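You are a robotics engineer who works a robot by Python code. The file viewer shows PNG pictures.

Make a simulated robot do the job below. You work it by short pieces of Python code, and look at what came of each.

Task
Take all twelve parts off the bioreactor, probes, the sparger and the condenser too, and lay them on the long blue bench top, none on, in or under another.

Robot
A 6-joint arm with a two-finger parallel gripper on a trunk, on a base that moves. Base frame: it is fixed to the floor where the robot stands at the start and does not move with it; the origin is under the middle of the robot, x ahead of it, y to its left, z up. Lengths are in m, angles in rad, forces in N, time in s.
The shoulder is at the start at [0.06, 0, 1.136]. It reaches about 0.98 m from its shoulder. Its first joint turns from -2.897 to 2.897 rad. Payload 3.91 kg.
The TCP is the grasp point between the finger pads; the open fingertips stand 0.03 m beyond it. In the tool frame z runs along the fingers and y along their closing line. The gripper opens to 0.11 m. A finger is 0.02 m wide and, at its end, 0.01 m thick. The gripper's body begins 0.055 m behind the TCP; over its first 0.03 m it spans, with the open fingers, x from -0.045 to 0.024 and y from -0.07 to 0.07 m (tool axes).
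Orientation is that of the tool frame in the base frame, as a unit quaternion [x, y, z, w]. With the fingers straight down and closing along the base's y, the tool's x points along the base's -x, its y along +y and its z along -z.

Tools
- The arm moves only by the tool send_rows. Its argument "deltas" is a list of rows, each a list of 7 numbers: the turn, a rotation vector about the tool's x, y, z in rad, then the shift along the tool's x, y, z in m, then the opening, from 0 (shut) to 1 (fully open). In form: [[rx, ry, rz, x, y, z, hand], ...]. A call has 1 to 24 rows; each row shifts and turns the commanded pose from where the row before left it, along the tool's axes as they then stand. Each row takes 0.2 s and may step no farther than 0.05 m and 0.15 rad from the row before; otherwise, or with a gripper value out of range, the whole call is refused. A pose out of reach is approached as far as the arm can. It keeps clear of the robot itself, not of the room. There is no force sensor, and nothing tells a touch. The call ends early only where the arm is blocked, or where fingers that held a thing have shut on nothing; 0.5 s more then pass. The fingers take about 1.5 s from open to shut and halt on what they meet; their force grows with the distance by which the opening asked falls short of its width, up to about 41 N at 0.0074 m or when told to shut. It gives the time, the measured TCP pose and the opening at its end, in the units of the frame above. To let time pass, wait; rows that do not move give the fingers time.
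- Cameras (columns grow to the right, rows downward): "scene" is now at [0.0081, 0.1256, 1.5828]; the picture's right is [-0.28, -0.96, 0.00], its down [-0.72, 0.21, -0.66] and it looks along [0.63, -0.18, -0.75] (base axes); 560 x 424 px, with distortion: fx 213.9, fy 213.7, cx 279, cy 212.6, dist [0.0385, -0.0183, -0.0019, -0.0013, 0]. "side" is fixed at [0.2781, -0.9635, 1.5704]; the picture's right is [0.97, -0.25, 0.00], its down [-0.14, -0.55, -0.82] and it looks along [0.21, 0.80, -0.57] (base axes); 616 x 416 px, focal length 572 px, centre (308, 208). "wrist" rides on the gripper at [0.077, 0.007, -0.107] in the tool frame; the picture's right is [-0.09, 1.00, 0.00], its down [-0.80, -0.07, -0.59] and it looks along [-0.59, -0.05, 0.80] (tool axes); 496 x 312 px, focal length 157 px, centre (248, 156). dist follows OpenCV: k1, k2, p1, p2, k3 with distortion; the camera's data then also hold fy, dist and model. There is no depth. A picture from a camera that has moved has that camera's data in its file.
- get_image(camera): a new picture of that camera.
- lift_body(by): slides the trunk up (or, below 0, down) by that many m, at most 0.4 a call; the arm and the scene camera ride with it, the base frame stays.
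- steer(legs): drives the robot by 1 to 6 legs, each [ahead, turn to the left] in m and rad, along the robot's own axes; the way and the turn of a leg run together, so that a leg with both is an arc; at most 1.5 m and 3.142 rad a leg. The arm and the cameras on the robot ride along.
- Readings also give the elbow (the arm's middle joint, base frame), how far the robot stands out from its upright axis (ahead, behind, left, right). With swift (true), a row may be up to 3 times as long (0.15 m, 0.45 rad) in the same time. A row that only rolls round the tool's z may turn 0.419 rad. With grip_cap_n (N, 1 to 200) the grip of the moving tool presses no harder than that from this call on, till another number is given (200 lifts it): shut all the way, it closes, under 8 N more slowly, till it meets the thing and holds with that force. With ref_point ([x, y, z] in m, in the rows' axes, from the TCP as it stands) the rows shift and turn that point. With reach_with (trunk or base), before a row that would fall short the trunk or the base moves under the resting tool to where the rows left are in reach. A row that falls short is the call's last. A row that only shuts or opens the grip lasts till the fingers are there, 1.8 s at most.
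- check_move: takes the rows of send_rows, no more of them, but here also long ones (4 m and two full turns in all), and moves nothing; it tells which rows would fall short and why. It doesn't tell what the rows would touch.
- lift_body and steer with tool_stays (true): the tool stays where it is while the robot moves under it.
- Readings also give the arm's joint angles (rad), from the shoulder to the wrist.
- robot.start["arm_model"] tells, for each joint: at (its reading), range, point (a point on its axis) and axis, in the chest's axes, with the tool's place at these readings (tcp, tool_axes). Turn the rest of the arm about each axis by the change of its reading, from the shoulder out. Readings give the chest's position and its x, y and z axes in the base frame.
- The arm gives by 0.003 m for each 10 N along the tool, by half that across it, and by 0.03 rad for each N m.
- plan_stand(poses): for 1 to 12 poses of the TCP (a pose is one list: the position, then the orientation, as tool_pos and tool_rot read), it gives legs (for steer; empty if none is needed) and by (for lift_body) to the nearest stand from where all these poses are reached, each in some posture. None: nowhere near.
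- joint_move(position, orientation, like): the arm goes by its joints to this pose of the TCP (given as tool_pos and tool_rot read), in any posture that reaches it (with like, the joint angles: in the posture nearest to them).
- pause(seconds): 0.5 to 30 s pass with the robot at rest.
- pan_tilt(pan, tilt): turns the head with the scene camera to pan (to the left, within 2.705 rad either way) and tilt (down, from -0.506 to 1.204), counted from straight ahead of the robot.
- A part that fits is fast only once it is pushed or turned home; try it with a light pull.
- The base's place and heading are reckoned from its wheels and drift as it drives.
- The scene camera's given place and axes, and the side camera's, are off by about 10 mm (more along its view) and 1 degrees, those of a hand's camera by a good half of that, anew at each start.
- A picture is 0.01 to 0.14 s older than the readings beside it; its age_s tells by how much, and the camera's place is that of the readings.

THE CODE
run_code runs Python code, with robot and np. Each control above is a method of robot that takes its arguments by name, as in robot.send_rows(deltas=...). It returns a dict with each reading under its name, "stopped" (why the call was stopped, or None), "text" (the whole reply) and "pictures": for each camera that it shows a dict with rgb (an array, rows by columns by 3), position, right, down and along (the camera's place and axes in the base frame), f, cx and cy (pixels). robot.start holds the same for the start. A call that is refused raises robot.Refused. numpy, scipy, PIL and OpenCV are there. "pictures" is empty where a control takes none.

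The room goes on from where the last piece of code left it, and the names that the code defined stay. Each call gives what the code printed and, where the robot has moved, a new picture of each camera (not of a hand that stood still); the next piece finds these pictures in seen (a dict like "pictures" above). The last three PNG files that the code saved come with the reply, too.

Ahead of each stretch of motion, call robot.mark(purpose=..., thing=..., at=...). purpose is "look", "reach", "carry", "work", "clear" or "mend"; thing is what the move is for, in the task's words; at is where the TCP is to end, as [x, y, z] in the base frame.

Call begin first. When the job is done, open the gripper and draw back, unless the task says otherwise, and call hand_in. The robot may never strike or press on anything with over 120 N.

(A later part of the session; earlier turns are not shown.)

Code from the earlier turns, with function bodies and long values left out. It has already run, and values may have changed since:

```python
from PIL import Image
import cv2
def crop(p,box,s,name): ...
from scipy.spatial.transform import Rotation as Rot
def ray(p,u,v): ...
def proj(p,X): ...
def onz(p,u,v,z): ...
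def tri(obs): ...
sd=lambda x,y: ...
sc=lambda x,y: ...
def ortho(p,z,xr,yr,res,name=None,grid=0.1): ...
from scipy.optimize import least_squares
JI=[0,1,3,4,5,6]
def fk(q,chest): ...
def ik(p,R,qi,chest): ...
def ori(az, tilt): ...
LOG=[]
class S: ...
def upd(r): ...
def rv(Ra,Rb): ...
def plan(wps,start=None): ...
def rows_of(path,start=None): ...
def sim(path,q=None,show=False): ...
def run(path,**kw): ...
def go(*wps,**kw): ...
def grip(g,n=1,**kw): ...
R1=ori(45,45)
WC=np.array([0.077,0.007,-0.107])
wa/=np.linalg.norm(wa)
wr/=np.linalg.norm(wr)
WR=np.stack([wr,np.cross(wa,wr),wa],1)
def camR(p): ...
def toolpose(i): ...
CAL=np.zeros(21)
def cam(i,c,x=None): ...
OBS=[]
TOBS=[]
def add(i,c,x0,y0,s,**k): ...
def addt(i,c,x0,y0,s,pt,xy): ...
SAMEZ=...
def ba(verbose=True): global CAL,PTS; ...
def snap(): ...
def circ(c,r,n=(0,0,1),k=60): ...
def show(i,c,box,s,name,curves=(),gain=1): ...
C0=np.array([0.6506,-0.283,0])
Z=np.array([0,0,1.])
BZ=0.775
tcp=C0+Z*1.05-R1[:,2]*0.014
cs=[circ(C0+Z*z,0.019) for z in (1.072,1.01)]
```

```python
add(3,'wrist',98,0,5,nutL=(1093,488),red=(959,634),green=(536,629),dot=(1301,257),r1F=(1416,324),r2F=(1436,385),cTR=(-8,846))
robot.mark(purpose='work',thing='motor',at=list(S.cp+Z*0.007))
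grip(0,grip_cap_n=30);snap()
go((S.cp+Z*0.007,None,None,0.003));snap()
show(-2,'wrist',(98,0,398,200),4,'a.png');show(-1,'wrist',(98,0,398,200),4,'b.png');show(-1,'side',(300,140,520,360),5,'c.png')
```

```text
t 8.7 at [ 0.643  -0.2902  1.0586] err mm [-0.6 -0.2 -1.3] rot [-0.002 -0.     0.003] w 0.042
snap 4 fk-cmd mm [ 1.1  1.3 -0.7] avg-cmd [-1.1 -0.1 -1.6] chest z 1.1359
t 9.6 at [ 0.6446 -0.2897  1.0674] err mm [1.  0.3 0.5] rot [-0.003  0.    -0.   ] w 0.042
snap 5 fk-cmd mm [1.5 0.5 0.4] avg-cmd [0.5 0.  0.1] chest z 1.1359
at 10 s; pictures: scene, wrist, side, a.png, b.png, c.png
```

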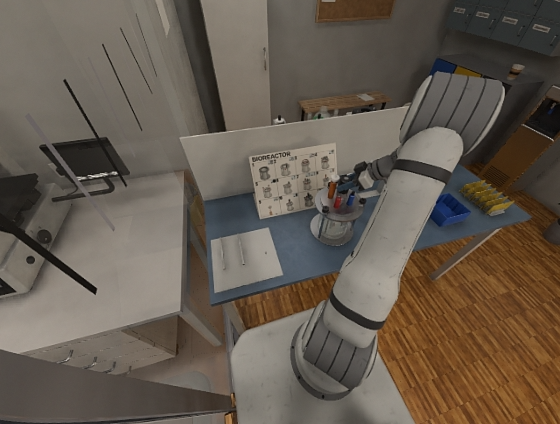

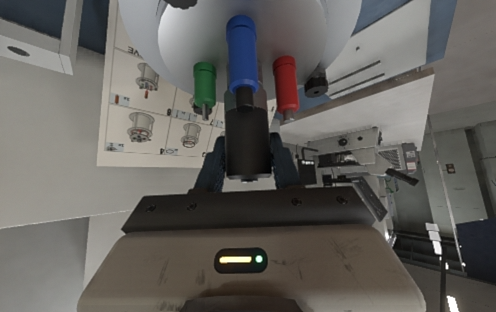

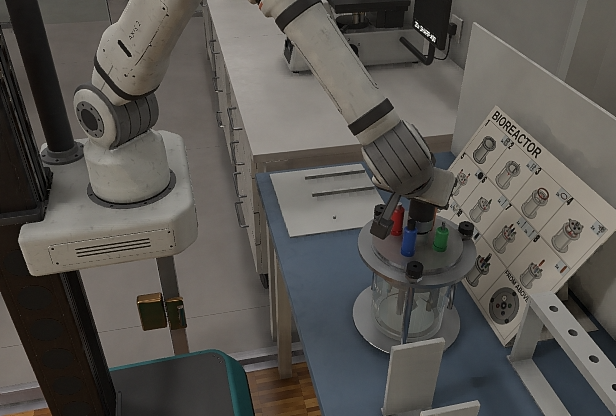

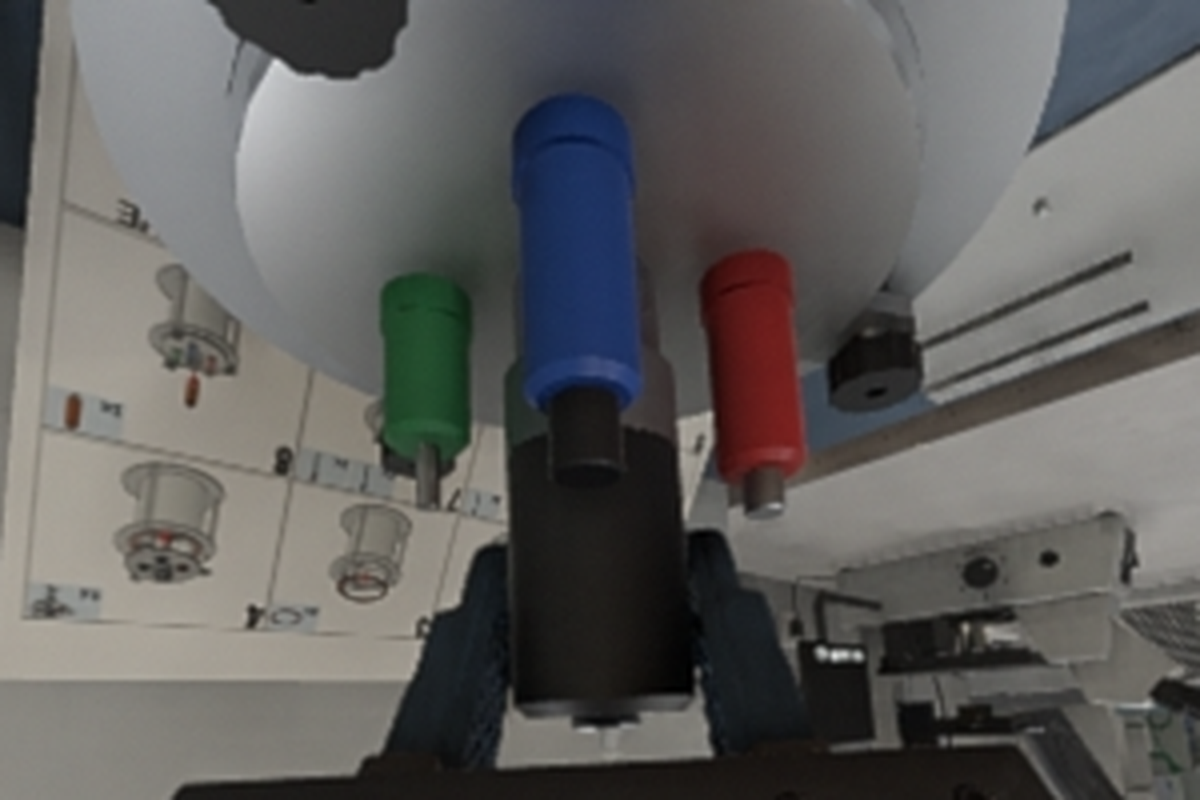

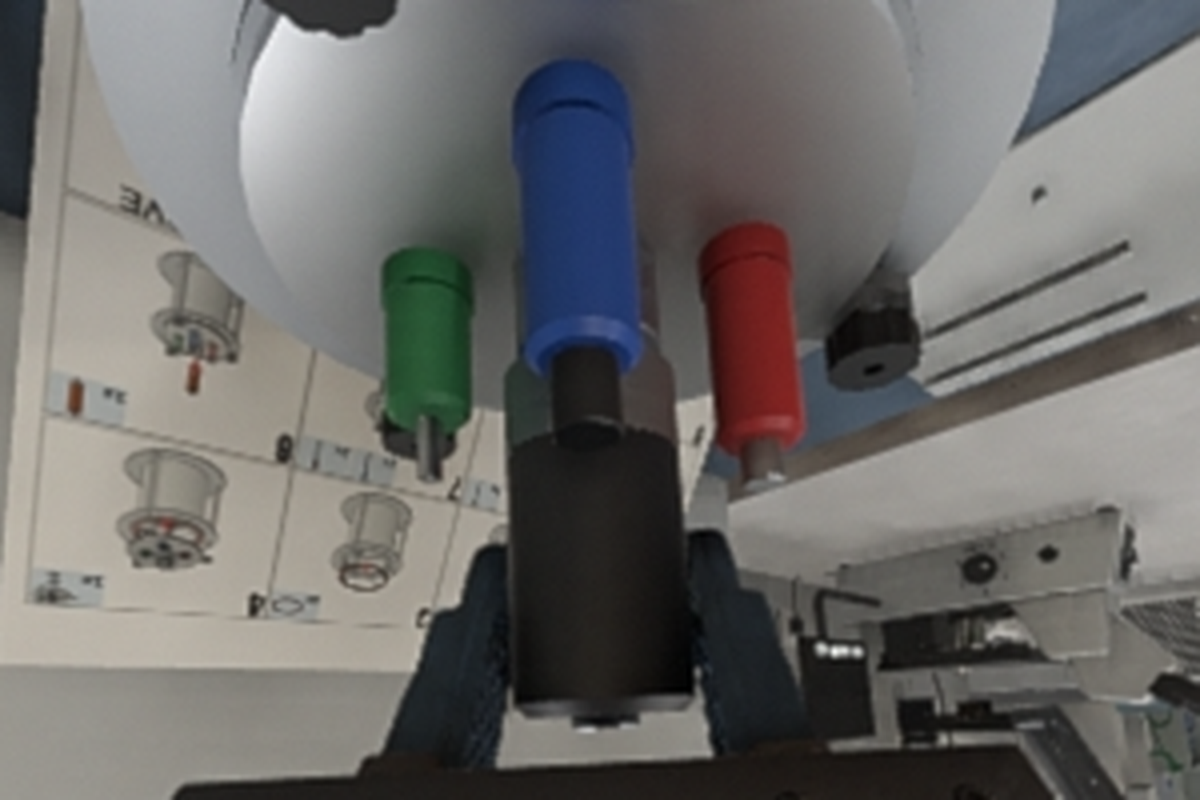

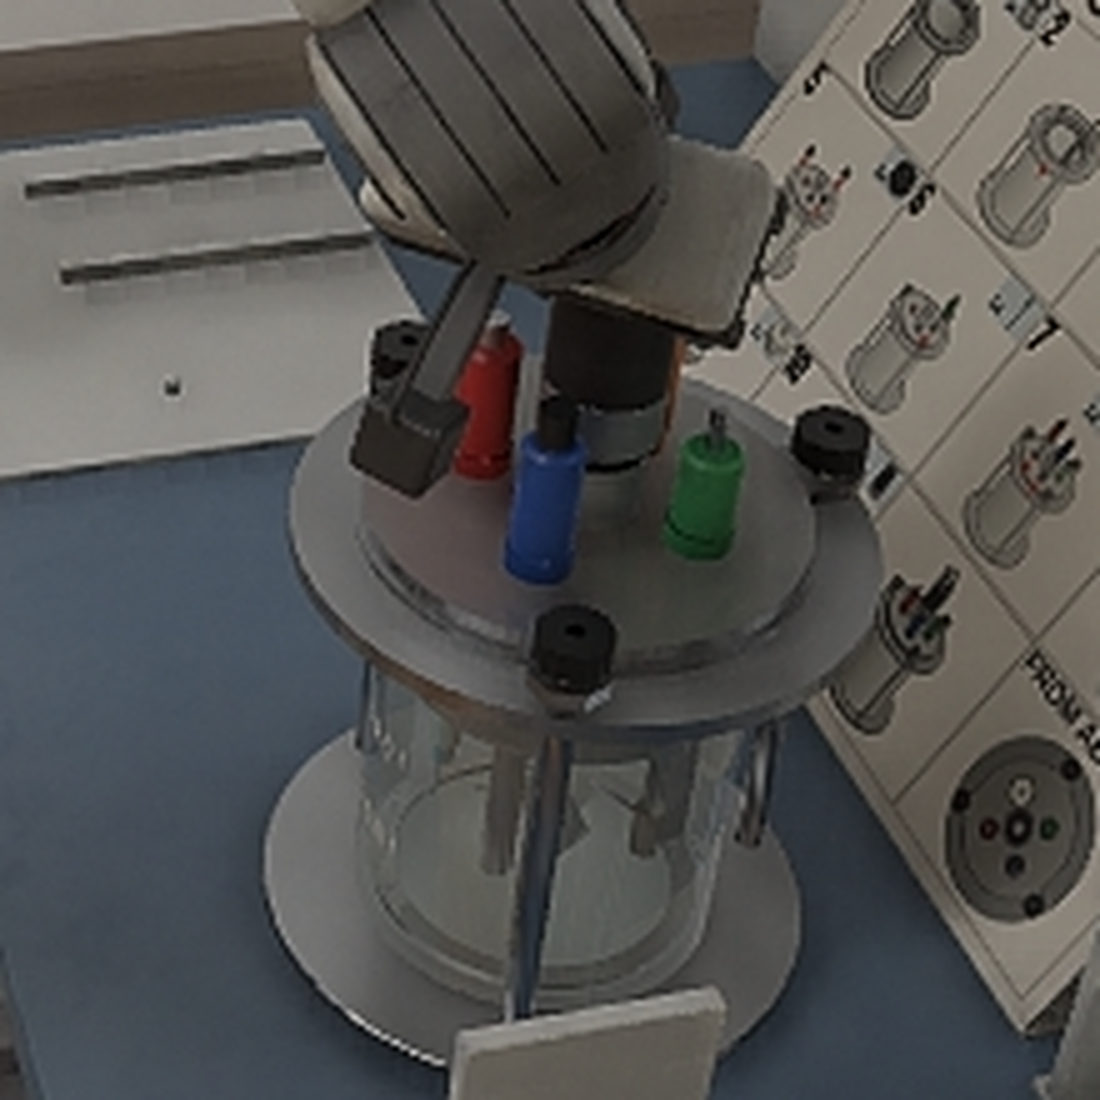

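```python
robot.mark(purpose='carry',thing='motor',at=list(S.cp+[-0.004,-0.004,0.075]))
go((S.cp+Z*0.03,None,None,0.015,0.01),(S.cp+[-0.004,-0.004,0.075],None,None,0.025));snap()
show(-1,'wrist',(98,0,398,200),5,'a.png');show(-1,'side',(300,100,520,320),5,'b.png',gain=1.3);ortho(cam(-1,'scene'),BZ,(0.35,1.1),(-1.3,0.4),0.0012,'c.png');
```

```text
t 11.8 at [ 0.6407 -0.2926  1.1409] err mm [ 1.1  1.4 -1. ] rot [-0.003 -0.003  0.002] w 0.042
snap 6 fk-cmd mm [ 1.4  0.6 -0.3] avg-cmd [-0.3  0.5 -1.2] chest z 1.1359
at 12 s; pictures: scene, wrist, side, a.png, b.png, c.png
```

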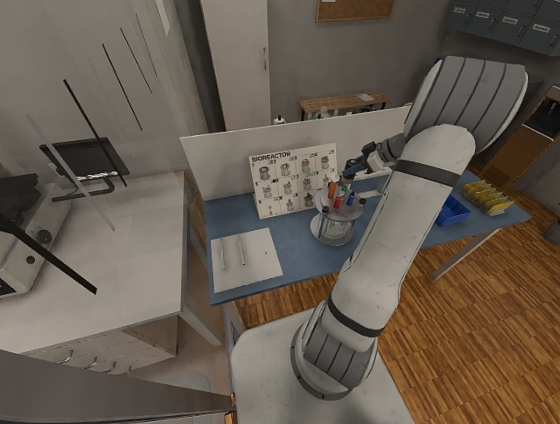

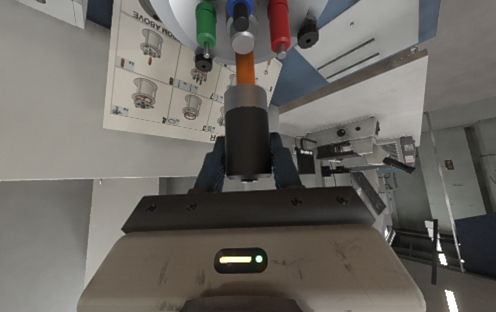

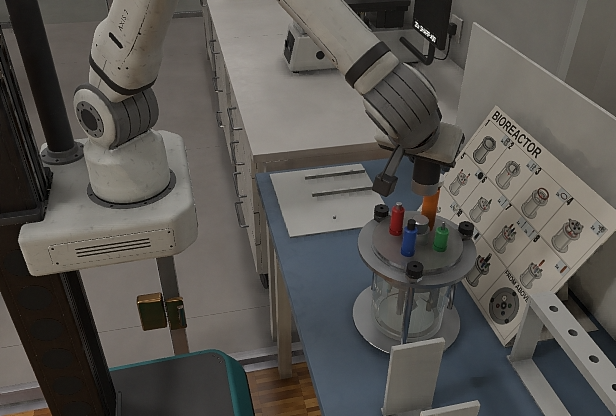

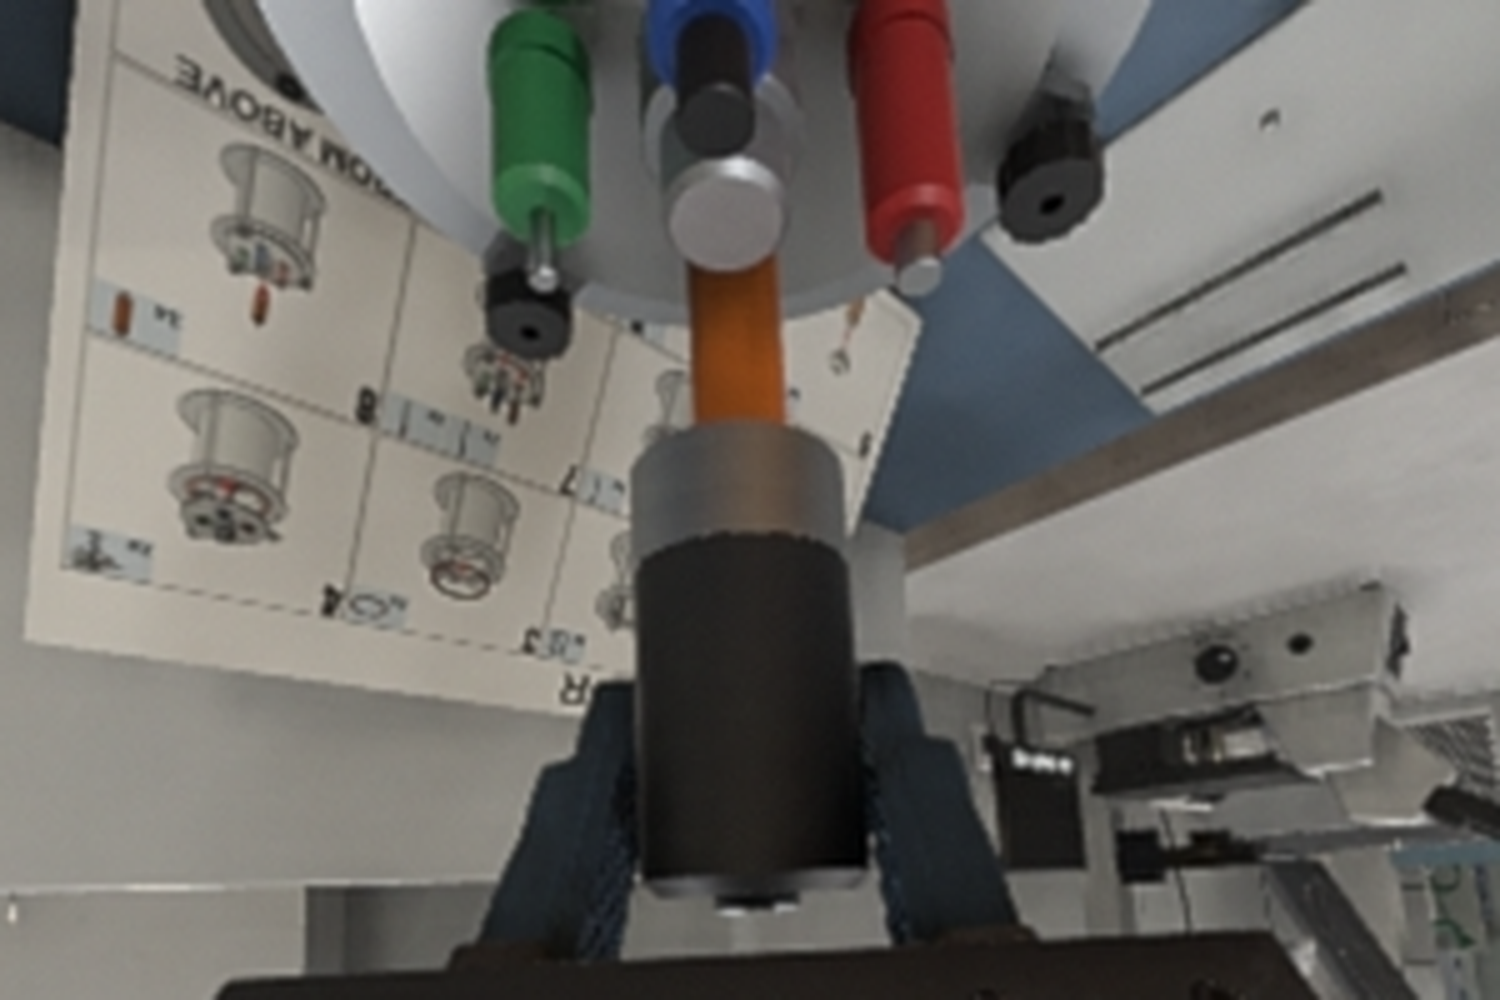

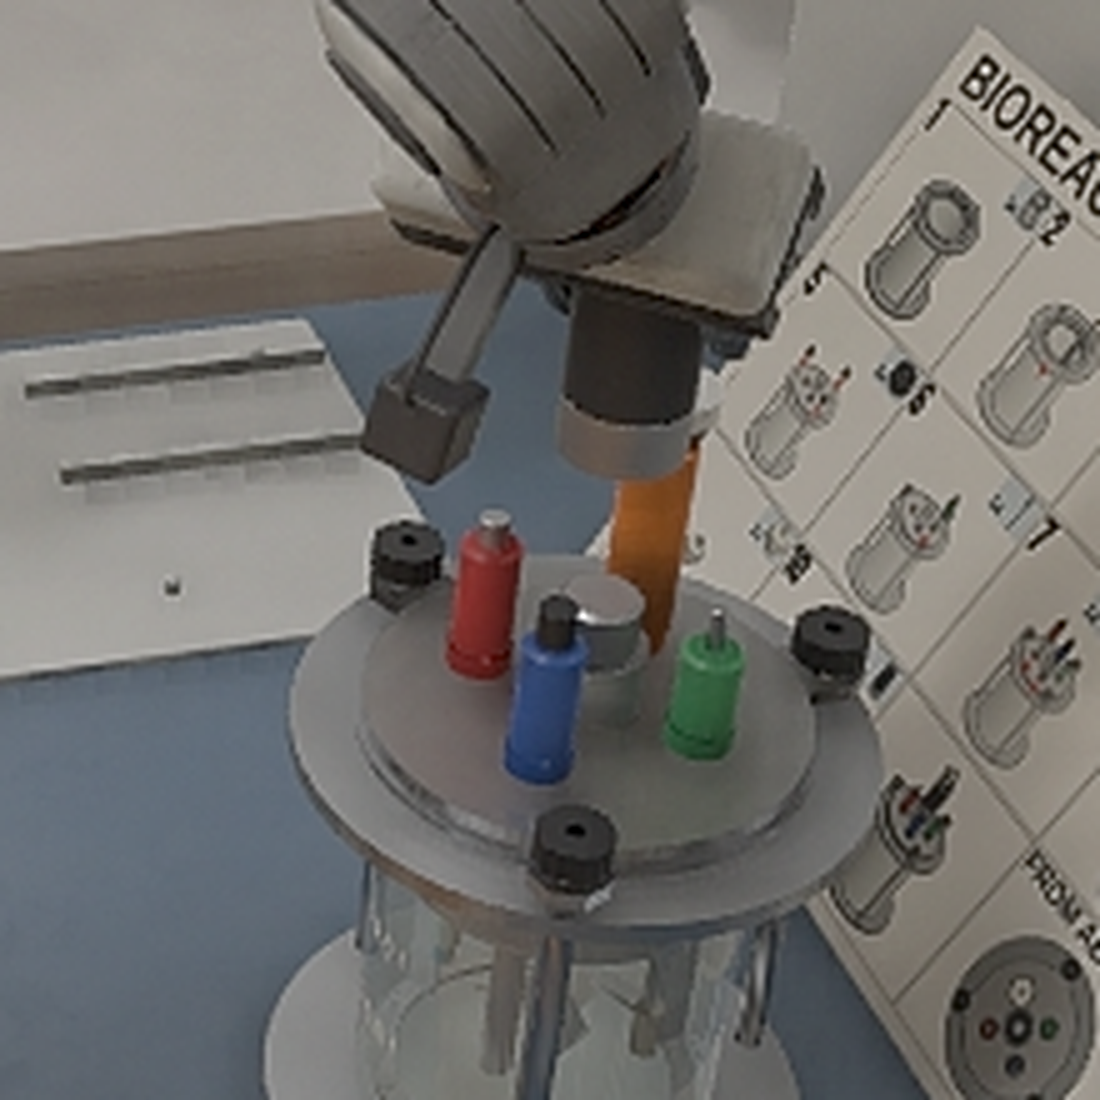

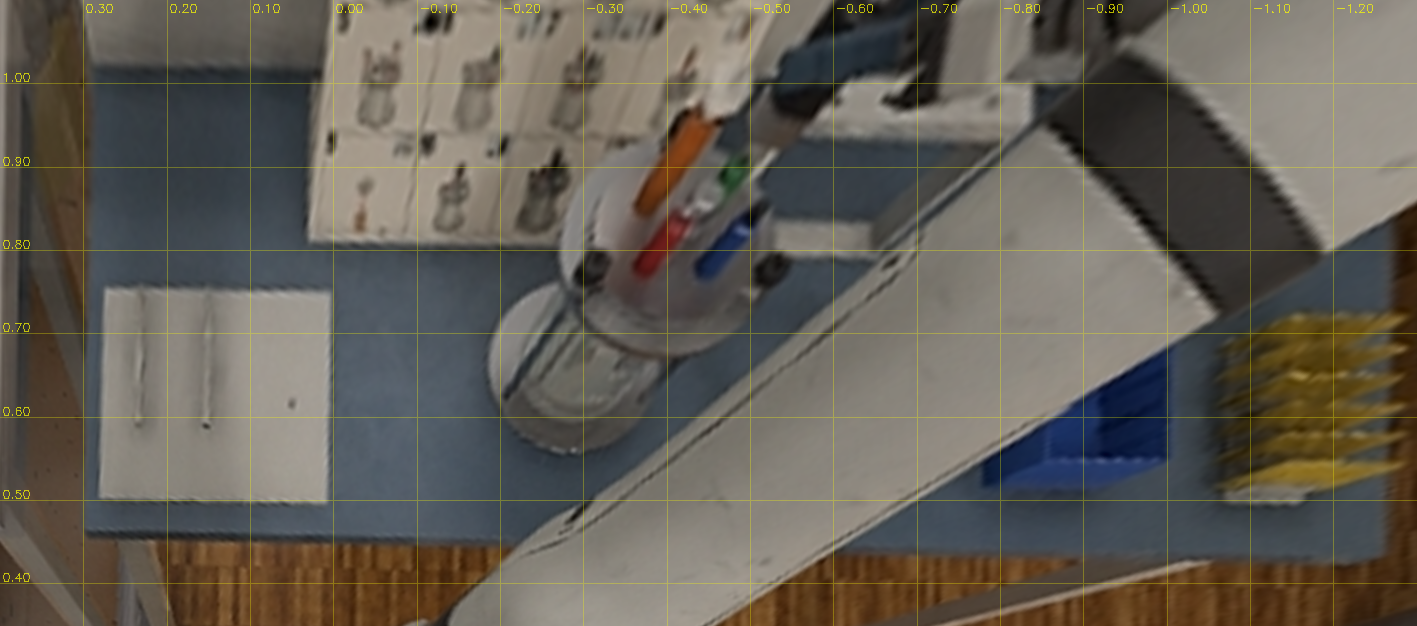

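```python
add(6,'wrist',98,0,5,nutL=(1051,203),nutB=(529,332),red=(919,276),green=(543,280),blue=(716,120),dot=(1270,121),r1F=(1383,199),r2F=(1407,271),cTR=(25,640),boss=(726,217),mBR=(980,236))
add(6,'side',300,100,5,boss=(607,596))
ba()
for i in (4,6):
    tp,tR=toolpose(i);ax=tp+tR[:,2]*0.014
    for dz in (-0.054,-0.056,-0.058):
        uv=(proj(cam(i,'wrist'),circ(ax+Z*dz,0.021))-[98,0])*5;u2=(proj(cam(i,'side'),circ(ax+Z*dz,0.021))-[300,100])*5;print(i,dz,uv[:,1].min(),u2[:,1].max(),u2[:,0].min(),u2[:,0].max())
def boxpts(x,y,z,n=4):
    g=np.stack(np.meshgrid(np.linspace(*x,n),np.linspace(*y,2*n-1),np.linspace(*z,n)),-1).reshape(-1,3);return g
def handpts(g):
    h=g/2
    return {'fing':np.r_[boxpts((-.01,.01),(h,h+.01),(0,.03),3),boxpts((-.01,.01),(-h-.01,-h),(0,.03),3),boxpts((-.011,.011),(h,h+.018),(-.055,0.005),3),boxpts((-.011,.011),(-h-.018,-h),(-.055,0.005),3)],
     'body':np.r_[boxpts((-.026,.026),(-.075,.075),(-.1,-.055),5),boxpts((-.05,-.02),(-.025,.025),(-.11,-.06),3)],
     'cam':np.r_[boxpts((.065,.108),(-.01,.024),(-.138,-.098),3),boxpts((.03,.07),(0,.015),(-.13,-.115),3)],
     'wrist':np.concatenate([circ((0,0,z),r,k=13) for z,r in ((-.11,.036),(-.15,.04),(-.18,.06),(-.21,.062),(-.245,.05))])}
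def sd_cyl(X,c,r,z0,z1):
    a=np.linalg.norm(X[:,:2]-np.array(c)[:2],axis=1)-r;b=np.maximum(z0-X[:,2],X[:,2]-z1);return np.hypot(np.maximum(a,0),np.maximum(b,0))+np.minimum(np.maximum(a,b),0)
def sd_box(X,lo,hi):
    d=np.maximum(np.array(lo)-X,X-np.array(hi));return np.linalg.norm(np.maximum(d,0),axis=1)+np.minimum(d.max(1),0)
def sd_card(X):
    u=np.array([0.152,0,0.262]);L=np.linalg.norm(u);u/=L;n=np.array([u[2],0,-u[0]]);Y=X-[0.797,0,0.78]
    return sd_box(np.stack([Y@u,Y[:,1],Y@n],1),(0,-0.40,0),(L,0.03,0.1))
cyl=lambda c,r,z0,z1:(lambda X:sd_cyl(X,c,r,z0,z1));box=lambda lo,hi:(lambda X:sd_box(X,lo,hi))
OB=dict(bench=box((.45,-1.25,.74),(1.02,.295,BZ)),mat=box((.492,.003,.77),(.749,.278,.78)),rails=box((.58,.145,.77),(.745,.235,.79)),glass=box((-1,.31,0),(2,.4,2.2)),wall=box((1.0,-1.25,.7),(1.05,.3,1.13)),card=sd_card,
  ustand=box((.528,-.59,.77),(.618,-.462,.937)),rack=box((.785,-.65,.77),(.83,-.425,.937)),bin=box((.5,-.92,.77),(.72,-.775,.86)),trunk=box((-.1,-.18,.8),(.335,.18,.915)),
  flange=cyl(C0,.106,.945,.967),vessel=cyl(C0,.07,.77,.95),foot=cyl(C0,.106,.77,.782),boss=cyl(C0,.016,.96,1.01),
  cond=cyl(PTS['filt'],.012,.96,1.06),filt=cyl(PTS['filt'],.017,1.06,1.086),**{n:cyl(PTS[n],.011,.96,PTS[n][2]) for n in ('red','blue','green')},**{n:cyl(PTS[n],.013,.96,.983) for n in ('nutL','nutR','nutB')},**{'post'+n:cyl(PTS['nut'+n],.006,.77,.975) for n in 'LRB'})
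def clear(path,held=None,w=None,lim=0.025,skip=()):
    best={}
    for k,(p,R,g) in enumerate(path):
        H=handpts(max(g,w or 0))
        if held is not None: H['held']=held
        for a,X in H.items():
            W=p+X@R.T
            for n,f in OB.items():
                if n in skip: continue
                d=f(W).min()
                if d<best.get((a,n),(lim,))[0]: best[a,n]=(round(float(d),4),k)
    print('near:',', '.join('%s-%s %.0fmm@%d'%(a,n,d*1000,k) for (a,n),(d,k) in sorted(best.items(),key=lambda t:t[1])))
def totool(W,p=None,R=None): return (np.array(W)-(S.cp if p is None else p))@(S.cR if R is None else R)
ax=S.cp+S.cR[:,2]*0.014;held=totool(np.concatenate([circ(ax+Z*z,.021,k=13) for z in (-.056,-.02,.025)]))
R2=ori(-10,45);g2=np.array([0.51,-0.385,BZ+0.056]);t2=g2-R2[:,2]*0.014
path=plan([(np.r_[t2[:2],1.11],ori(10,45),None,0.04,0.07),(t2+Z*0.16,R2,None,0.04),(t2+Z*0.015,R2,None,0.035)]);sim(path);clear(path,held,0.042)
```

```text
cal [ 0.0082  0.0001 -0.0014  0.0054 -0.0044 -0.0082 -0.0032 -0.0147  0.0068
 -0.0135  0.0007 -0.0099 -0.0024  0.0034  0.0114  0.0046  0.0032  0.0098
 -0.0019 -0.0009 -0.0005] rms 0.6592243925656514
  big (2, 'wrist', 'nutL') [2.2222 0.0412]
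  big (1, 'wrist', array([-0.01 ,  0.055,  0.03 ])) [-0.3488  2.2557]
bBL [1.0182 0.2829 0.7761] [0.0027 0.0034 0.0025]
bFL [0.4629 0.295  0.7761] [0.0015 0.0033 0.0025]
blue [ 0.6205 -0.3111  1.0314] [0.001  0.001  0.0012]
boss [ 0.6522 -0.281   1.0075] [0.002  0.0021 0.0026]
cTL [0.9546 0.0249 1.0432] [0.0017 0.002  0.0009]
cTR [ 0.9451 -0.3966  1.0431] [0.0029 0.0009 0.0009]
dot [0.6066 0.0489 0.7863] [0.0009 0.0017 0.0017]
filt [ 0.6778 -0.2572  1.0859] [0.0016 0.0017 0.0009]
g48 [ 0.891  -0.2857  0.9396] [0.0024 0.0017 0.0018]
green [ 0.6774 -0.3125  1.022 ] [0.0012 0.0008 0.0007]
h1 [ 0.8076 -0.4589  0.9366] [0.0017 0.0008 0.0009]
h2 [ 0.8072 -0.5087  0.9367] [0.0017 0.0007 0.0009]
mBL [0.7469 0.271  0.7817] [0.0017 0.0026 0.0018]
mBR [0.7412 0.0016 0.7816] [0.0016 0.0019 0.0018]
mFL [0.4973 0.2761 0.7816] [0.0013 0.0024 0.0018]
mFR [0.491  0.0065 0.7816] [0.0011 0.0016 0.0018]
motor [ 0.6491 -0.284   1.0762] [0.0011 0.0011 0.0007]
nutB [ 0.7382 -0.2857  0.9843] [0.0013 0.001  0.0008]
nutL [ 0.6138 -0.2023  0.9843] [0.0007 0.0011 0.0008]
nutR [ 0.6111 -0.362   0.9843] [0.0009 0.0006 0.0008]
r1F [0.5788 0.1486 0.7906] [0.0009 0.0023 0.002 ]
r2F [0.5806 0.2284 0.7906] [0.0009 0.0026 0.002 ]
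red [ 0.6215 -0.2536  1.0278] [0.0008 0.001  0.0007]
uB [ 0.6136 -0.4749  0.9372] [0.0013 0.001  0.0012]
uF [ 0.5338 -0.472   0.9372] [0.0011 0.0009 0.0012]
4 -0.054 428.67341498721623 673.8079420247041 531.3507605132154 657.4012700849863
4 -0.056 418.0786302319621 678.5614529633705 530.7109522577667 656.6054730621141
4 -0.058 407.5292956972029 683.3033387237157 530.0726770714385 655.8115944130657
6 -0.054 428.61011844365834 474.58028512409726 554.1673040546669 687.458360812526
6 -0.056 418.00648967061466 479.8629302850959 553.4628631706823 686.5795206906307
6 -0.058 407.448148746274 485.1319198253614 552.7602043822205 685.7029180628288
rows 15 ik err 0.0044 maxstep [0.07 0.09 0.07 0.25 0.1  0.19] min|q5| 0.63 end [ 1.12  0.86  2.18  2.09  0.73 -3.  ]
near: held-filt 12mm@0, held-bench 15mm@14, held-cond 23mm@0
at 12 s; pictures: none, as the robot has not moved
```

```python
C0=np.array([0.6493,-0.2835,0]);BZ=0.777
for dz in (0,-0.12,-0.2):
    c=S.ch+[0,0,dz];print('trunk',dz)
    for n,p,R in [('motor place',t2,ori(0,45)),('motor place 20',t2,ori(20,45)),('filter up',(0.678,-0.257,1.13),ori(0,0)),('small place',(0.5,-0.25,0.807),ori(0,0)),
      ('blue',(0.61,-0.31,1.01),ori(0,60)),('blue up',(0.61,-0.31,1.2),ori(0,60)),('red',(0.61,-0.254,1.01),ori(-10,60)),('green',(0.67,-0.32,1.01),ori(45,55)),
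      ('probe place',(0.72,-0.06,0.81),ori(0,-30)),('plate',(0.66,-0.283,1.01),ori(0,-25)),('plate up',(0.66,-0.283,1.17),ori(0,-25)),('plate D',(0.77,0.15,0.88),ori(0,44)),
      ('plate+',(0.64,-0.283,1.01),ori(0,40)),('plate A',(0.72,-0.09,0.89),ori(0,-30)),('probe D',(0.79,0.15,0.8),ori(180,-30)),('C',(0.52,-0.63,0.81),ori(0,0)),('baffle up',(0.68,-0.28,1.17),ori(0,0))]:
        q,e=ik(np.array(p),R,np.array([.6,.7,0,1.6,0,1,-.6]),c);print('  ',n,q[JI].round(2),round(e,4))
```

```text
trunk 0
   motor place [ 1.15  0.92  2.11  1.88  0.74 -2.98] 0.0
   motor place 20 [ 1.17  0.95  1.96  1.39  0.8  -2.81] 0.0
   filter up [ 0.48  0.47  1.59  0.    1.08 -0.48] 0.0
   small place [ 0.67  0.84  2.18  0.    0.12 -0.67] 0.0
   blue [ 0.89  0.57  2.25  2.06  0.87 -2.82] 0.0
   blue up [ 0.89  0.16  2.15  1.57  0.74 -2.12] 0.0
   red [ 0.73  0.51  2.43  2.51  0.88 -3.  ] 0.0007
   green [ 0.87  0.79  1.67  1.1   1.16 -2.39] 0.0
   probe place [ 0.09  1.18  1.29 -0.05  1.19 -0.06] 0.0
   plate [ 0.47  0.8   1.42 -0.2   1.33 -0.38] 0.0
   plate up [ 0.47  0.64  1.25 -0.19  1.65 -0.44] 0.0
   plate D [-0.32  0.85  1.99  0.48 -0.5  -0.19] 0.0
   plate+ [ 0.72  0.48  2.15  1.7   0.44 -2.3 ] 0.0
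   plate A [ 0.14  1.03  1.34 -0.07  1.29 -0.1 ] 0.0
   probe D [-0.29  1.03  1.76  0.77 -0.2   2.63] 0.0
   C [ 1.08  1.3   0.9   0.    0.93 -1.08] 0.0
   baffle up [ 0.51  0.47  1.48  0.    1.19 -0.51] 0.0
trunk -0.12
   motor place [ 1.15  0.61  2.19  1.62  0.7  -2.65] 0.0
   motor place 20 [ 1.17  0.67  2.03  1.21  0.86 -2.55] 0.0
   filter up [ 0.48  0.39  1.37  0.    1.37 -0.48] 0.0
   small place [ 0.67  0.53  2.24  0.    0.37 -0.67] 0.0
   blue [ 0.89  0.29  2.22  1.78  0.76 -2.41] 0.0
   blue up [ 0.89  0.02  1.96  1.23  0.8  -1.65] 0.0
   red [ 0.73  0.17  2.4   2.23  0.61 -2.63] 0.0
   green [ 0.87  0.6   1.63  1.02  1.27 -2.17] 0.0
   probe place [ 0.09  0.96  1.37 -0.05  1.33 -0.07] 0.0
   plate [ 0.47  0.67  1.31 -0.19  1.56 -0.43] 0.0
   plate up [ 0.47  0.61  0.97 -0.21  1.95 -0.51] 0.0
   plate D [-0.32  0.58  2.04  0.81 -0.31 -0.55] 0.0
   plate+ [ 0.72  0.25  2.07  1.08  0.5  -1.62] 0.0
   plate A [ 0.14  0.85  1.35 -0.07  1.47 -0.12] 0.0
   probe D [-0.29  0.77  1.84  1.77 -0.14  1.62] 0.0
   C [ 1.08  1.1   0.98  0.    1.06 -1.08] 0.0
   baffle up [ 0.51  0.43  1.22  0.    1.5  -0.51] 0.0
trunk -0.2
   motor place [ 1.15  0.43  2.18  1.4   0.71 -2.35] 0.0
   motor place 20 [ 1.17  0.51  2.02  1.08  0.93 -2.35] 0.0
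   filter up [ 0.48  0.4   1.16  0.    1.59 -0.48] 0.0
   small place [ 0.67  0.34  2.22  0.    0.58 -0.67] 0.0
   blue [ 0.89  0.14  2.14  1.54  0.74 -2.08] 0.0
   blue up [ 0.89 -0.02  1.79  1.05  0.89 -1.39] 0.0
   red [ 0.73  0.01  2.31  1.86  0.49 -2.19] 0.0
   green [ 0.87  0.51  1.54  0.99  1.37 -2.02] 0.0
   probe place [ 0.09  0.84  1.37 -0.05  1.46 -0.08] 0.0
   plate [ 0.47  0.62  1.17 -0.19  1.74 -0.46] 0.0
   plate up [ 0.47  0.55  0.89 -0.22  2.01 -0.54] 0.0326
   plate D [-0.32  0.43  2.01  1.42 -0.22 -1.18] 0.0
   plate+ [ 0.72  0.15  1.97  0.81  0.62 -1.29] 0.0
   plate A [ 0.14  0.75  1.3  -0.07  1.62 -0.13] 0.0
   probe D [-0.29  0.62  1.84  2.47 -0.23  0.91] 0.0
   C [ 1.08  1.01  0.95  0.    1.19 -1.08] 0.0
   baffle up [ 0.51  0.46  0.94  0.    1.74 -0.51] 0.0
at 12 s; pictures: none, as the robot has not moved
```

```python
OB['bench']=box((.45,-1.25,.74),(1.02,.295,BZ))
R2=ori(0,45);g2=np.array([0.505,-0.38,BZ+0.0556]);t2=g2-R2[:,2]*0.014
path=plan([(S.cp+[-0.06,-0.05,0],ori(28,45),None,0.04,0.06),(t2+Z*0.225,R2,None,0.04)]);sim(path);clear(path+[(t2+Z*z,R2,0) for z in np.arange(0.2,0,-0.02)],held,0.042)
robot.mark(purpose='carry',thing='motor',at=list(t2))
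run(path);snap()
r=robot.lift_body(by=-0.2);print(r['text']);upd(r);S.cp=S.cp-Z*0.2;snap()
show(-1,'wrist',(0,0,496,200),3.2,'a.png');show(-1,'side',(200,200,480,416),5,'b.png');show(-2,'wrist',(0,0,496,200),3.2,'c.png')
```

```text
rows 10 ik err 0.0000 maxstep [0.06 0.03 0.08 0.09 0.08 0.05] min|q5| 0.73 end [ 1.16  0.36  2.18  1.32  0.73 -2.26]
near: held-filt 12mm@0, held-bench 20mm@19, held-cond 23mm@0
t 14.3 at [ 0.4943 -0.3789  1.0654] err mm [-0.8  1.1 -2.1] rot [-0.002 -0.     0.006] w 0.042
snap 7 fk-cmd mm [ 0.7  1.4 -1.8] avg-cmd [-1.4  1.1 -2.4] chest z 1.1359
time: 17.4
tool_pos: [0.4942, -0.3777, 0.8675]
tool_rot: [0.001, 0.924, -0.001, 0.382]
grip_width: 0.042
joint angles: [1.152, 0.36, 0.0, 2.189, 1.333, 0.726, -2.267]
elbow: [0.2531, -0.1612, 1.2974]
trunk travel left (down, up): [-0.361, 0.249]
robot x, y, heading: [0.1242, 0.0002, -0.001]
stands out: [0.402, 0.26, 0.263, 0.438]
chest position: [0.1201, 0.0011, 0.9358]
chest axes: [[1.0, -0.0012, -0.0002], [0.0012, 1.0, 0.0002], [0.0002, -0.0002, 1.0]]
head pan, tilt: [-0.281, 0.85]
snap 8 fk-cmd mm [ 0.8  1.4 -1.4] avg-cmd [-1.1  1.3 -0.9] chest z 0.9358
at 17 s; pictures: scene, wrist, side, a.png, b.png, c.png
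```

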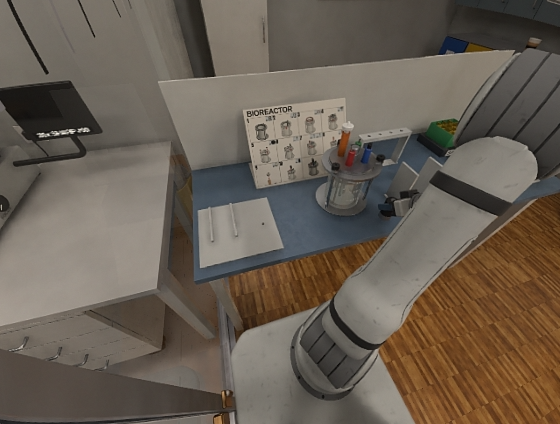

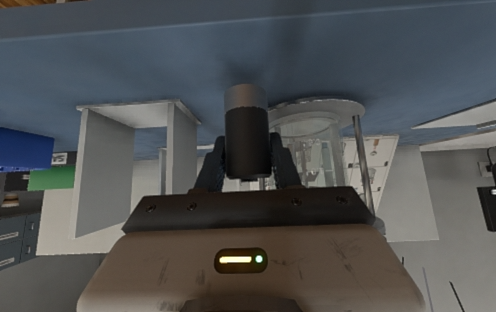

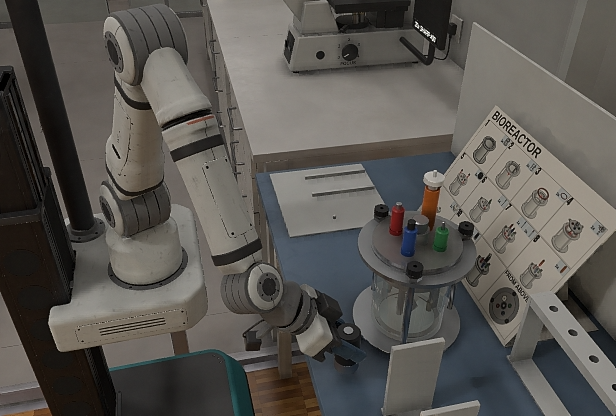

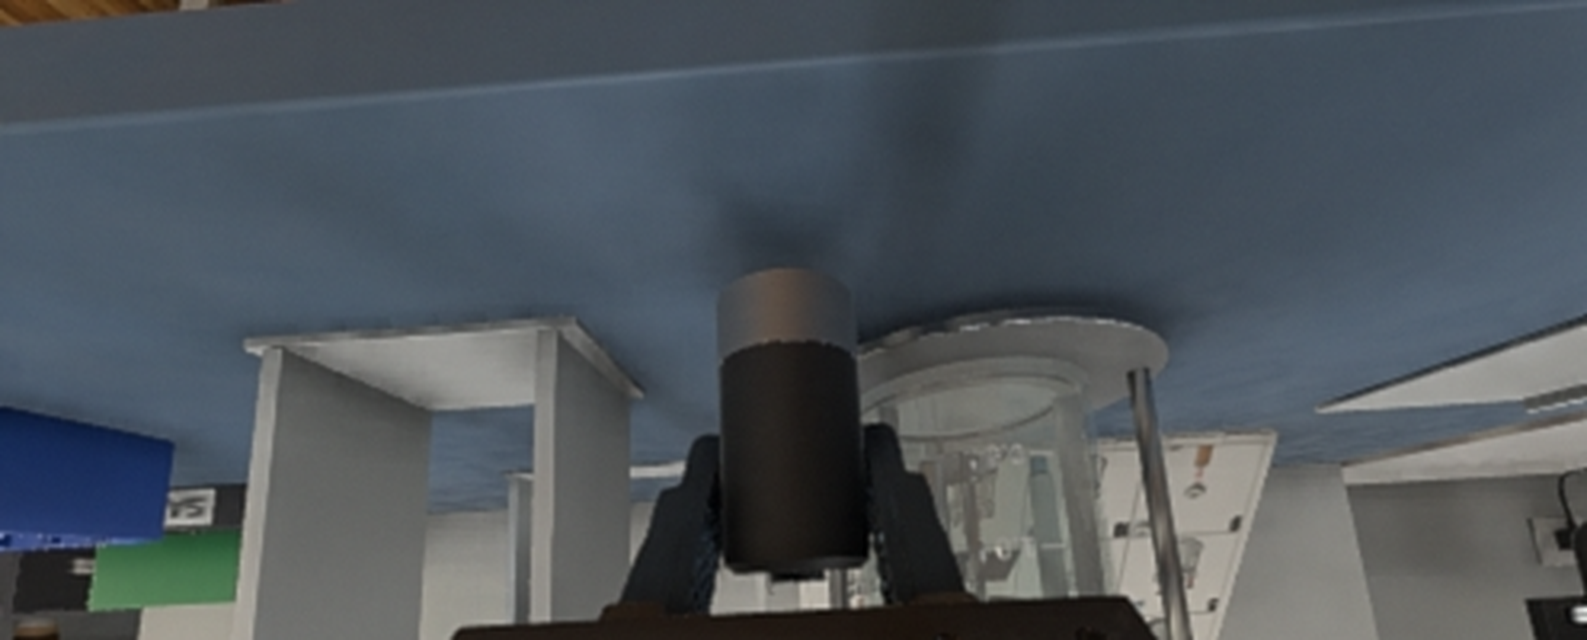

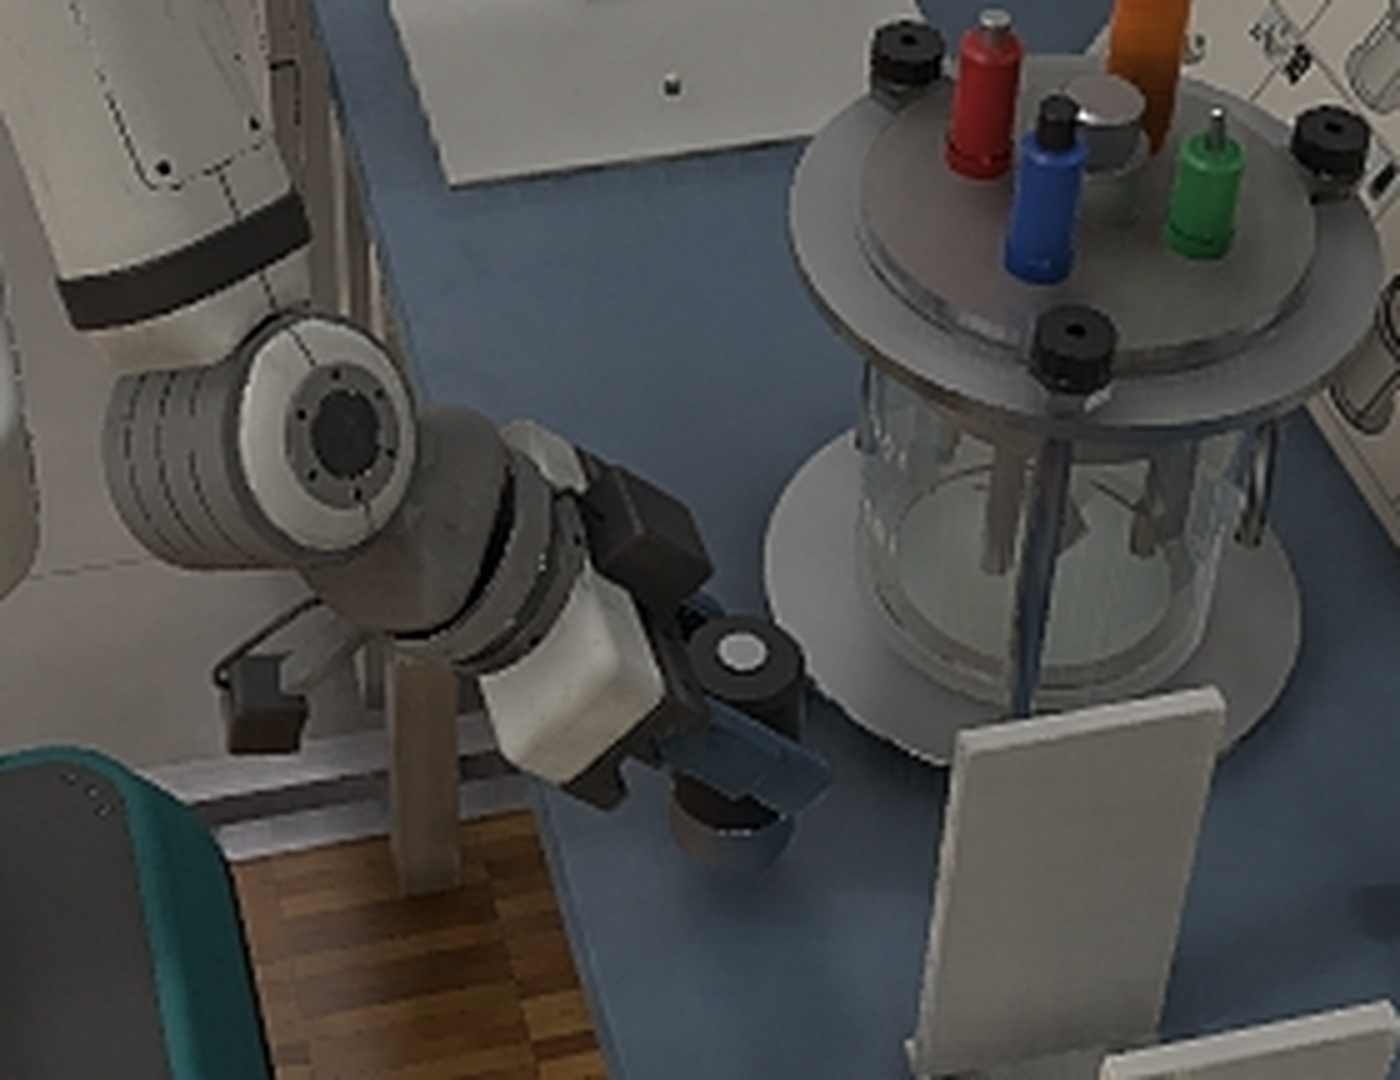

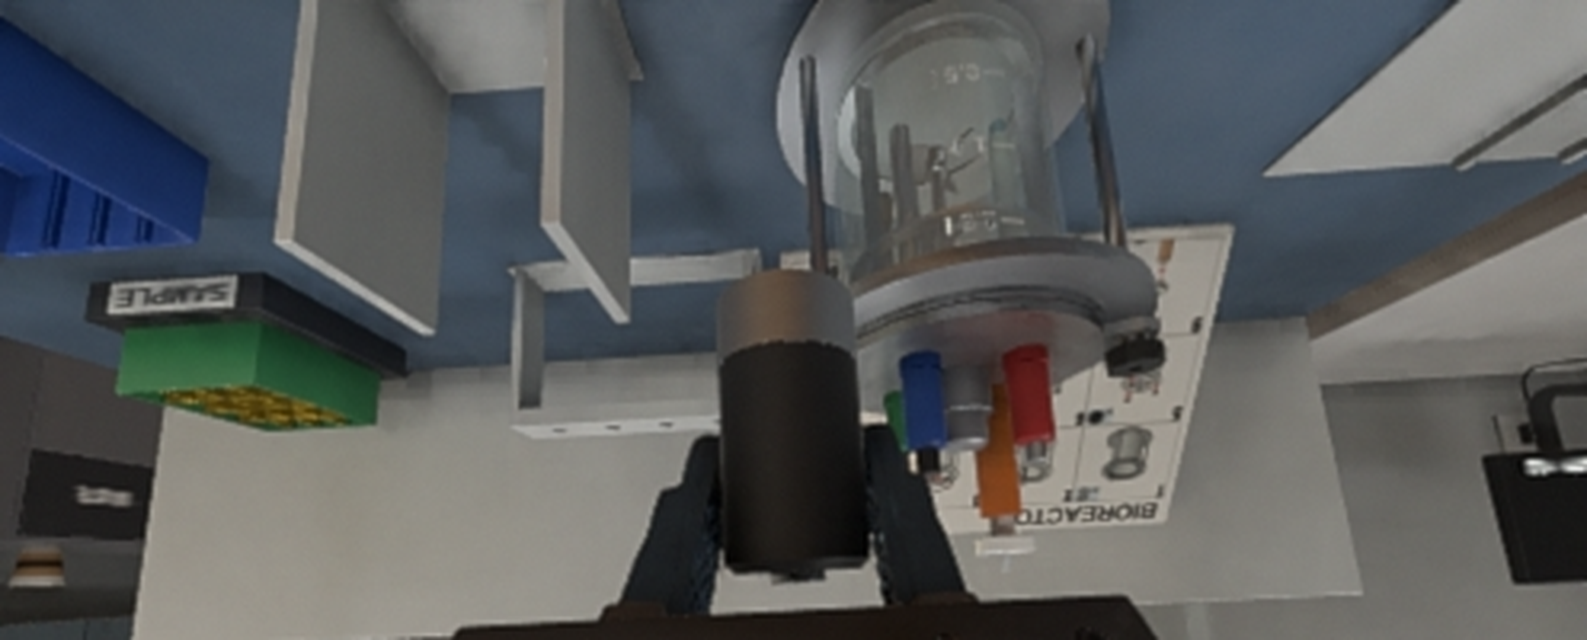

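```python
add(8,'wrist',0,0,3.2,mBR=(1315,412),cBL=(1278,431),ubB=(644,398),ubF=(573,323),bBL=(1342,465))
add(7,'wrist',0,0,3.2,mBR=(1263,176),cBL=(1234,225),ubB=(642,80),bBL=(1307,318),cTL=(1167,522),uF=(558,225),uB=(629,322),h2=(668,424),filt=(1007,571),blue=(930,474))
add(8,'side',200,200,5,ubF=(906,1041))
ba()
e=[onz(cam(8,'wrist'),u/3.2,v/3.2,z) for z in (0.775,0.78) for u,v in ((0,129),(800,63),(1587,3))];print(np.array(e))
print([onz(cam(8,'side'),200+u/5,200+v/5,z) for z in (0.775,0.78) for u,v in ((625,1070),(545,830))])
show(7,'wrist',(230,0,380,190),7,'a.png',gain=1.2);show(8,'wrist',(250,90,390,200),10,'b.png',gain=1.2);show(8,'scene',(300,110,400,225),11,'c.png',gain=1.2)
```

```text
cal [ 0.0085  0.0002 -0.0016  0.0077 -0.006  -0.01   -0.0022 -0.0143  0.0065
 -0.0136  0.0001 -0.012  -0.0033  0.0027  0.0079  0.0082  0.0032  0.0091
 -0.0017 -0.0016  0.0003] rms 0.7475684283640281
  big (2, 'wrist', 'nutL') [2.3489 0.0815]
  big (3, 'wrist', 'red') [-2.3943 -0.2281]
  big (7, 'wrist', 'uB') [-2.3869 -0.918 ]
  big (1, 'wrist', array([-0.01 ,  0.055,  0.03 ])) [-0.4615  2.2065]
bBL [1.0142 0.2804 0.781 ] [0.0023 0.0026 0.0018]
bFL [0.4608 0.2879 0.7809] [0.0013 0.0026 0.0019]
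blue [ 0.6194 -0.3126  1.0333] [0.0007 0.0006 0.0007]
boss [ 0.6517 -0.282   1.0087] [0.0021 0.0021 0.0027]
cBL [0.8045 0.0267 0.7822] [0.0039 0.0036 0.0019]
cTL [0.9532 0.0244 1.0444] [0.0015 0.0016 0.0008]
cTR [ 0.9454 -0.3969  1.0444] [0.0027 0.0008 0.0008]
dot [0.6072 0.048  0.7866] [0.0008 0.0015 0.0014]
filt [ 0.6773 -0.2579  1.0867] [0.0011 0.0009 0.0006]
g48 [ 0.8898 -0.2866  0.9416] [0.0021 0.0016 0.0017]
green [ 0.6775 -0.3127  1.0223] [0.0011 0.0007 0.0007]
h1 [ 0.8072 -0.4592  0.9381] [0.0013 0.0007 0.0008]
h2 [ 0.8069 -0.5089  0.9382] [0.0013 0.0007 0.0007]
mBL [0.7458 0.2693 0.7831] [0.0015 0.002  0.0012]
mBR [ 0.7418 -0.      0.783 ] [0.0013 0.0013 0.0012]
mFL [0.4964 0.2736 0.7831] [0.0012 0.0018 0.0012]
mFR [0.4909 0.005  0.783 ] [0.001  0.0013 0.0012]
motor [ 0.6491 -0.2842  1.0765] [0.001  0.0009 0.0007]
nutB [ 0.7383 -0.2859  0.9847] [0.0011 0.0009 0.0007]
nutL [ 0.6138 -0.2029  0.9847] [0.0006 0.0009 0.0007]
nutR [ 0.6112 -0.3624  0.9847] [0.0008 0.0005 0.0007]
r1F [0.5798 0.1502 0.7891] [0.0008 0.0022 0.0018]
r2F [0.5815 0.2301 0.7891] [0.0009 0.0025 0.0018]
red [ 0.6216 -0.2538  1.0279] [0.0007 0.0009 0.0007]
uB [ 0.6149 -0.4738  0.9378] [0.001  0.0008 0.0007]
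uF [ 0.5355 -0.4711  0.9379] [0.0009 0.0007 0.0007]
ubB [ 0.6137 -0.4638  0.7853] [0.0017 0.0008 0.0012]
ubF [ 0.5352 -0.4635  0.7827] [0.0009 0.0006 0.0007]
[[ 0.4461 -0.5516  0.775 ]
 [ 0.4502 -0.3703  0.775 ]
 [ 0.4548 -0.2081  0.775 ]
 [ 0.442  -0.5432  0.78  ]
 [ 0.4459 -0.3704  0.78  ]
 [ 0.4503 -0.2157  0.78  ]]
[array([ 0.4462, -0.447 ,  0.775 ]), array([ 0.4449, -0.348 ,  0.775 ]), array([ 0.4452, -0.4503,  0.78  ]), array([ 0.4438, -0.3519,  0.78  ])]
at 17 s; pictures: a.png, b.png, c.png
```

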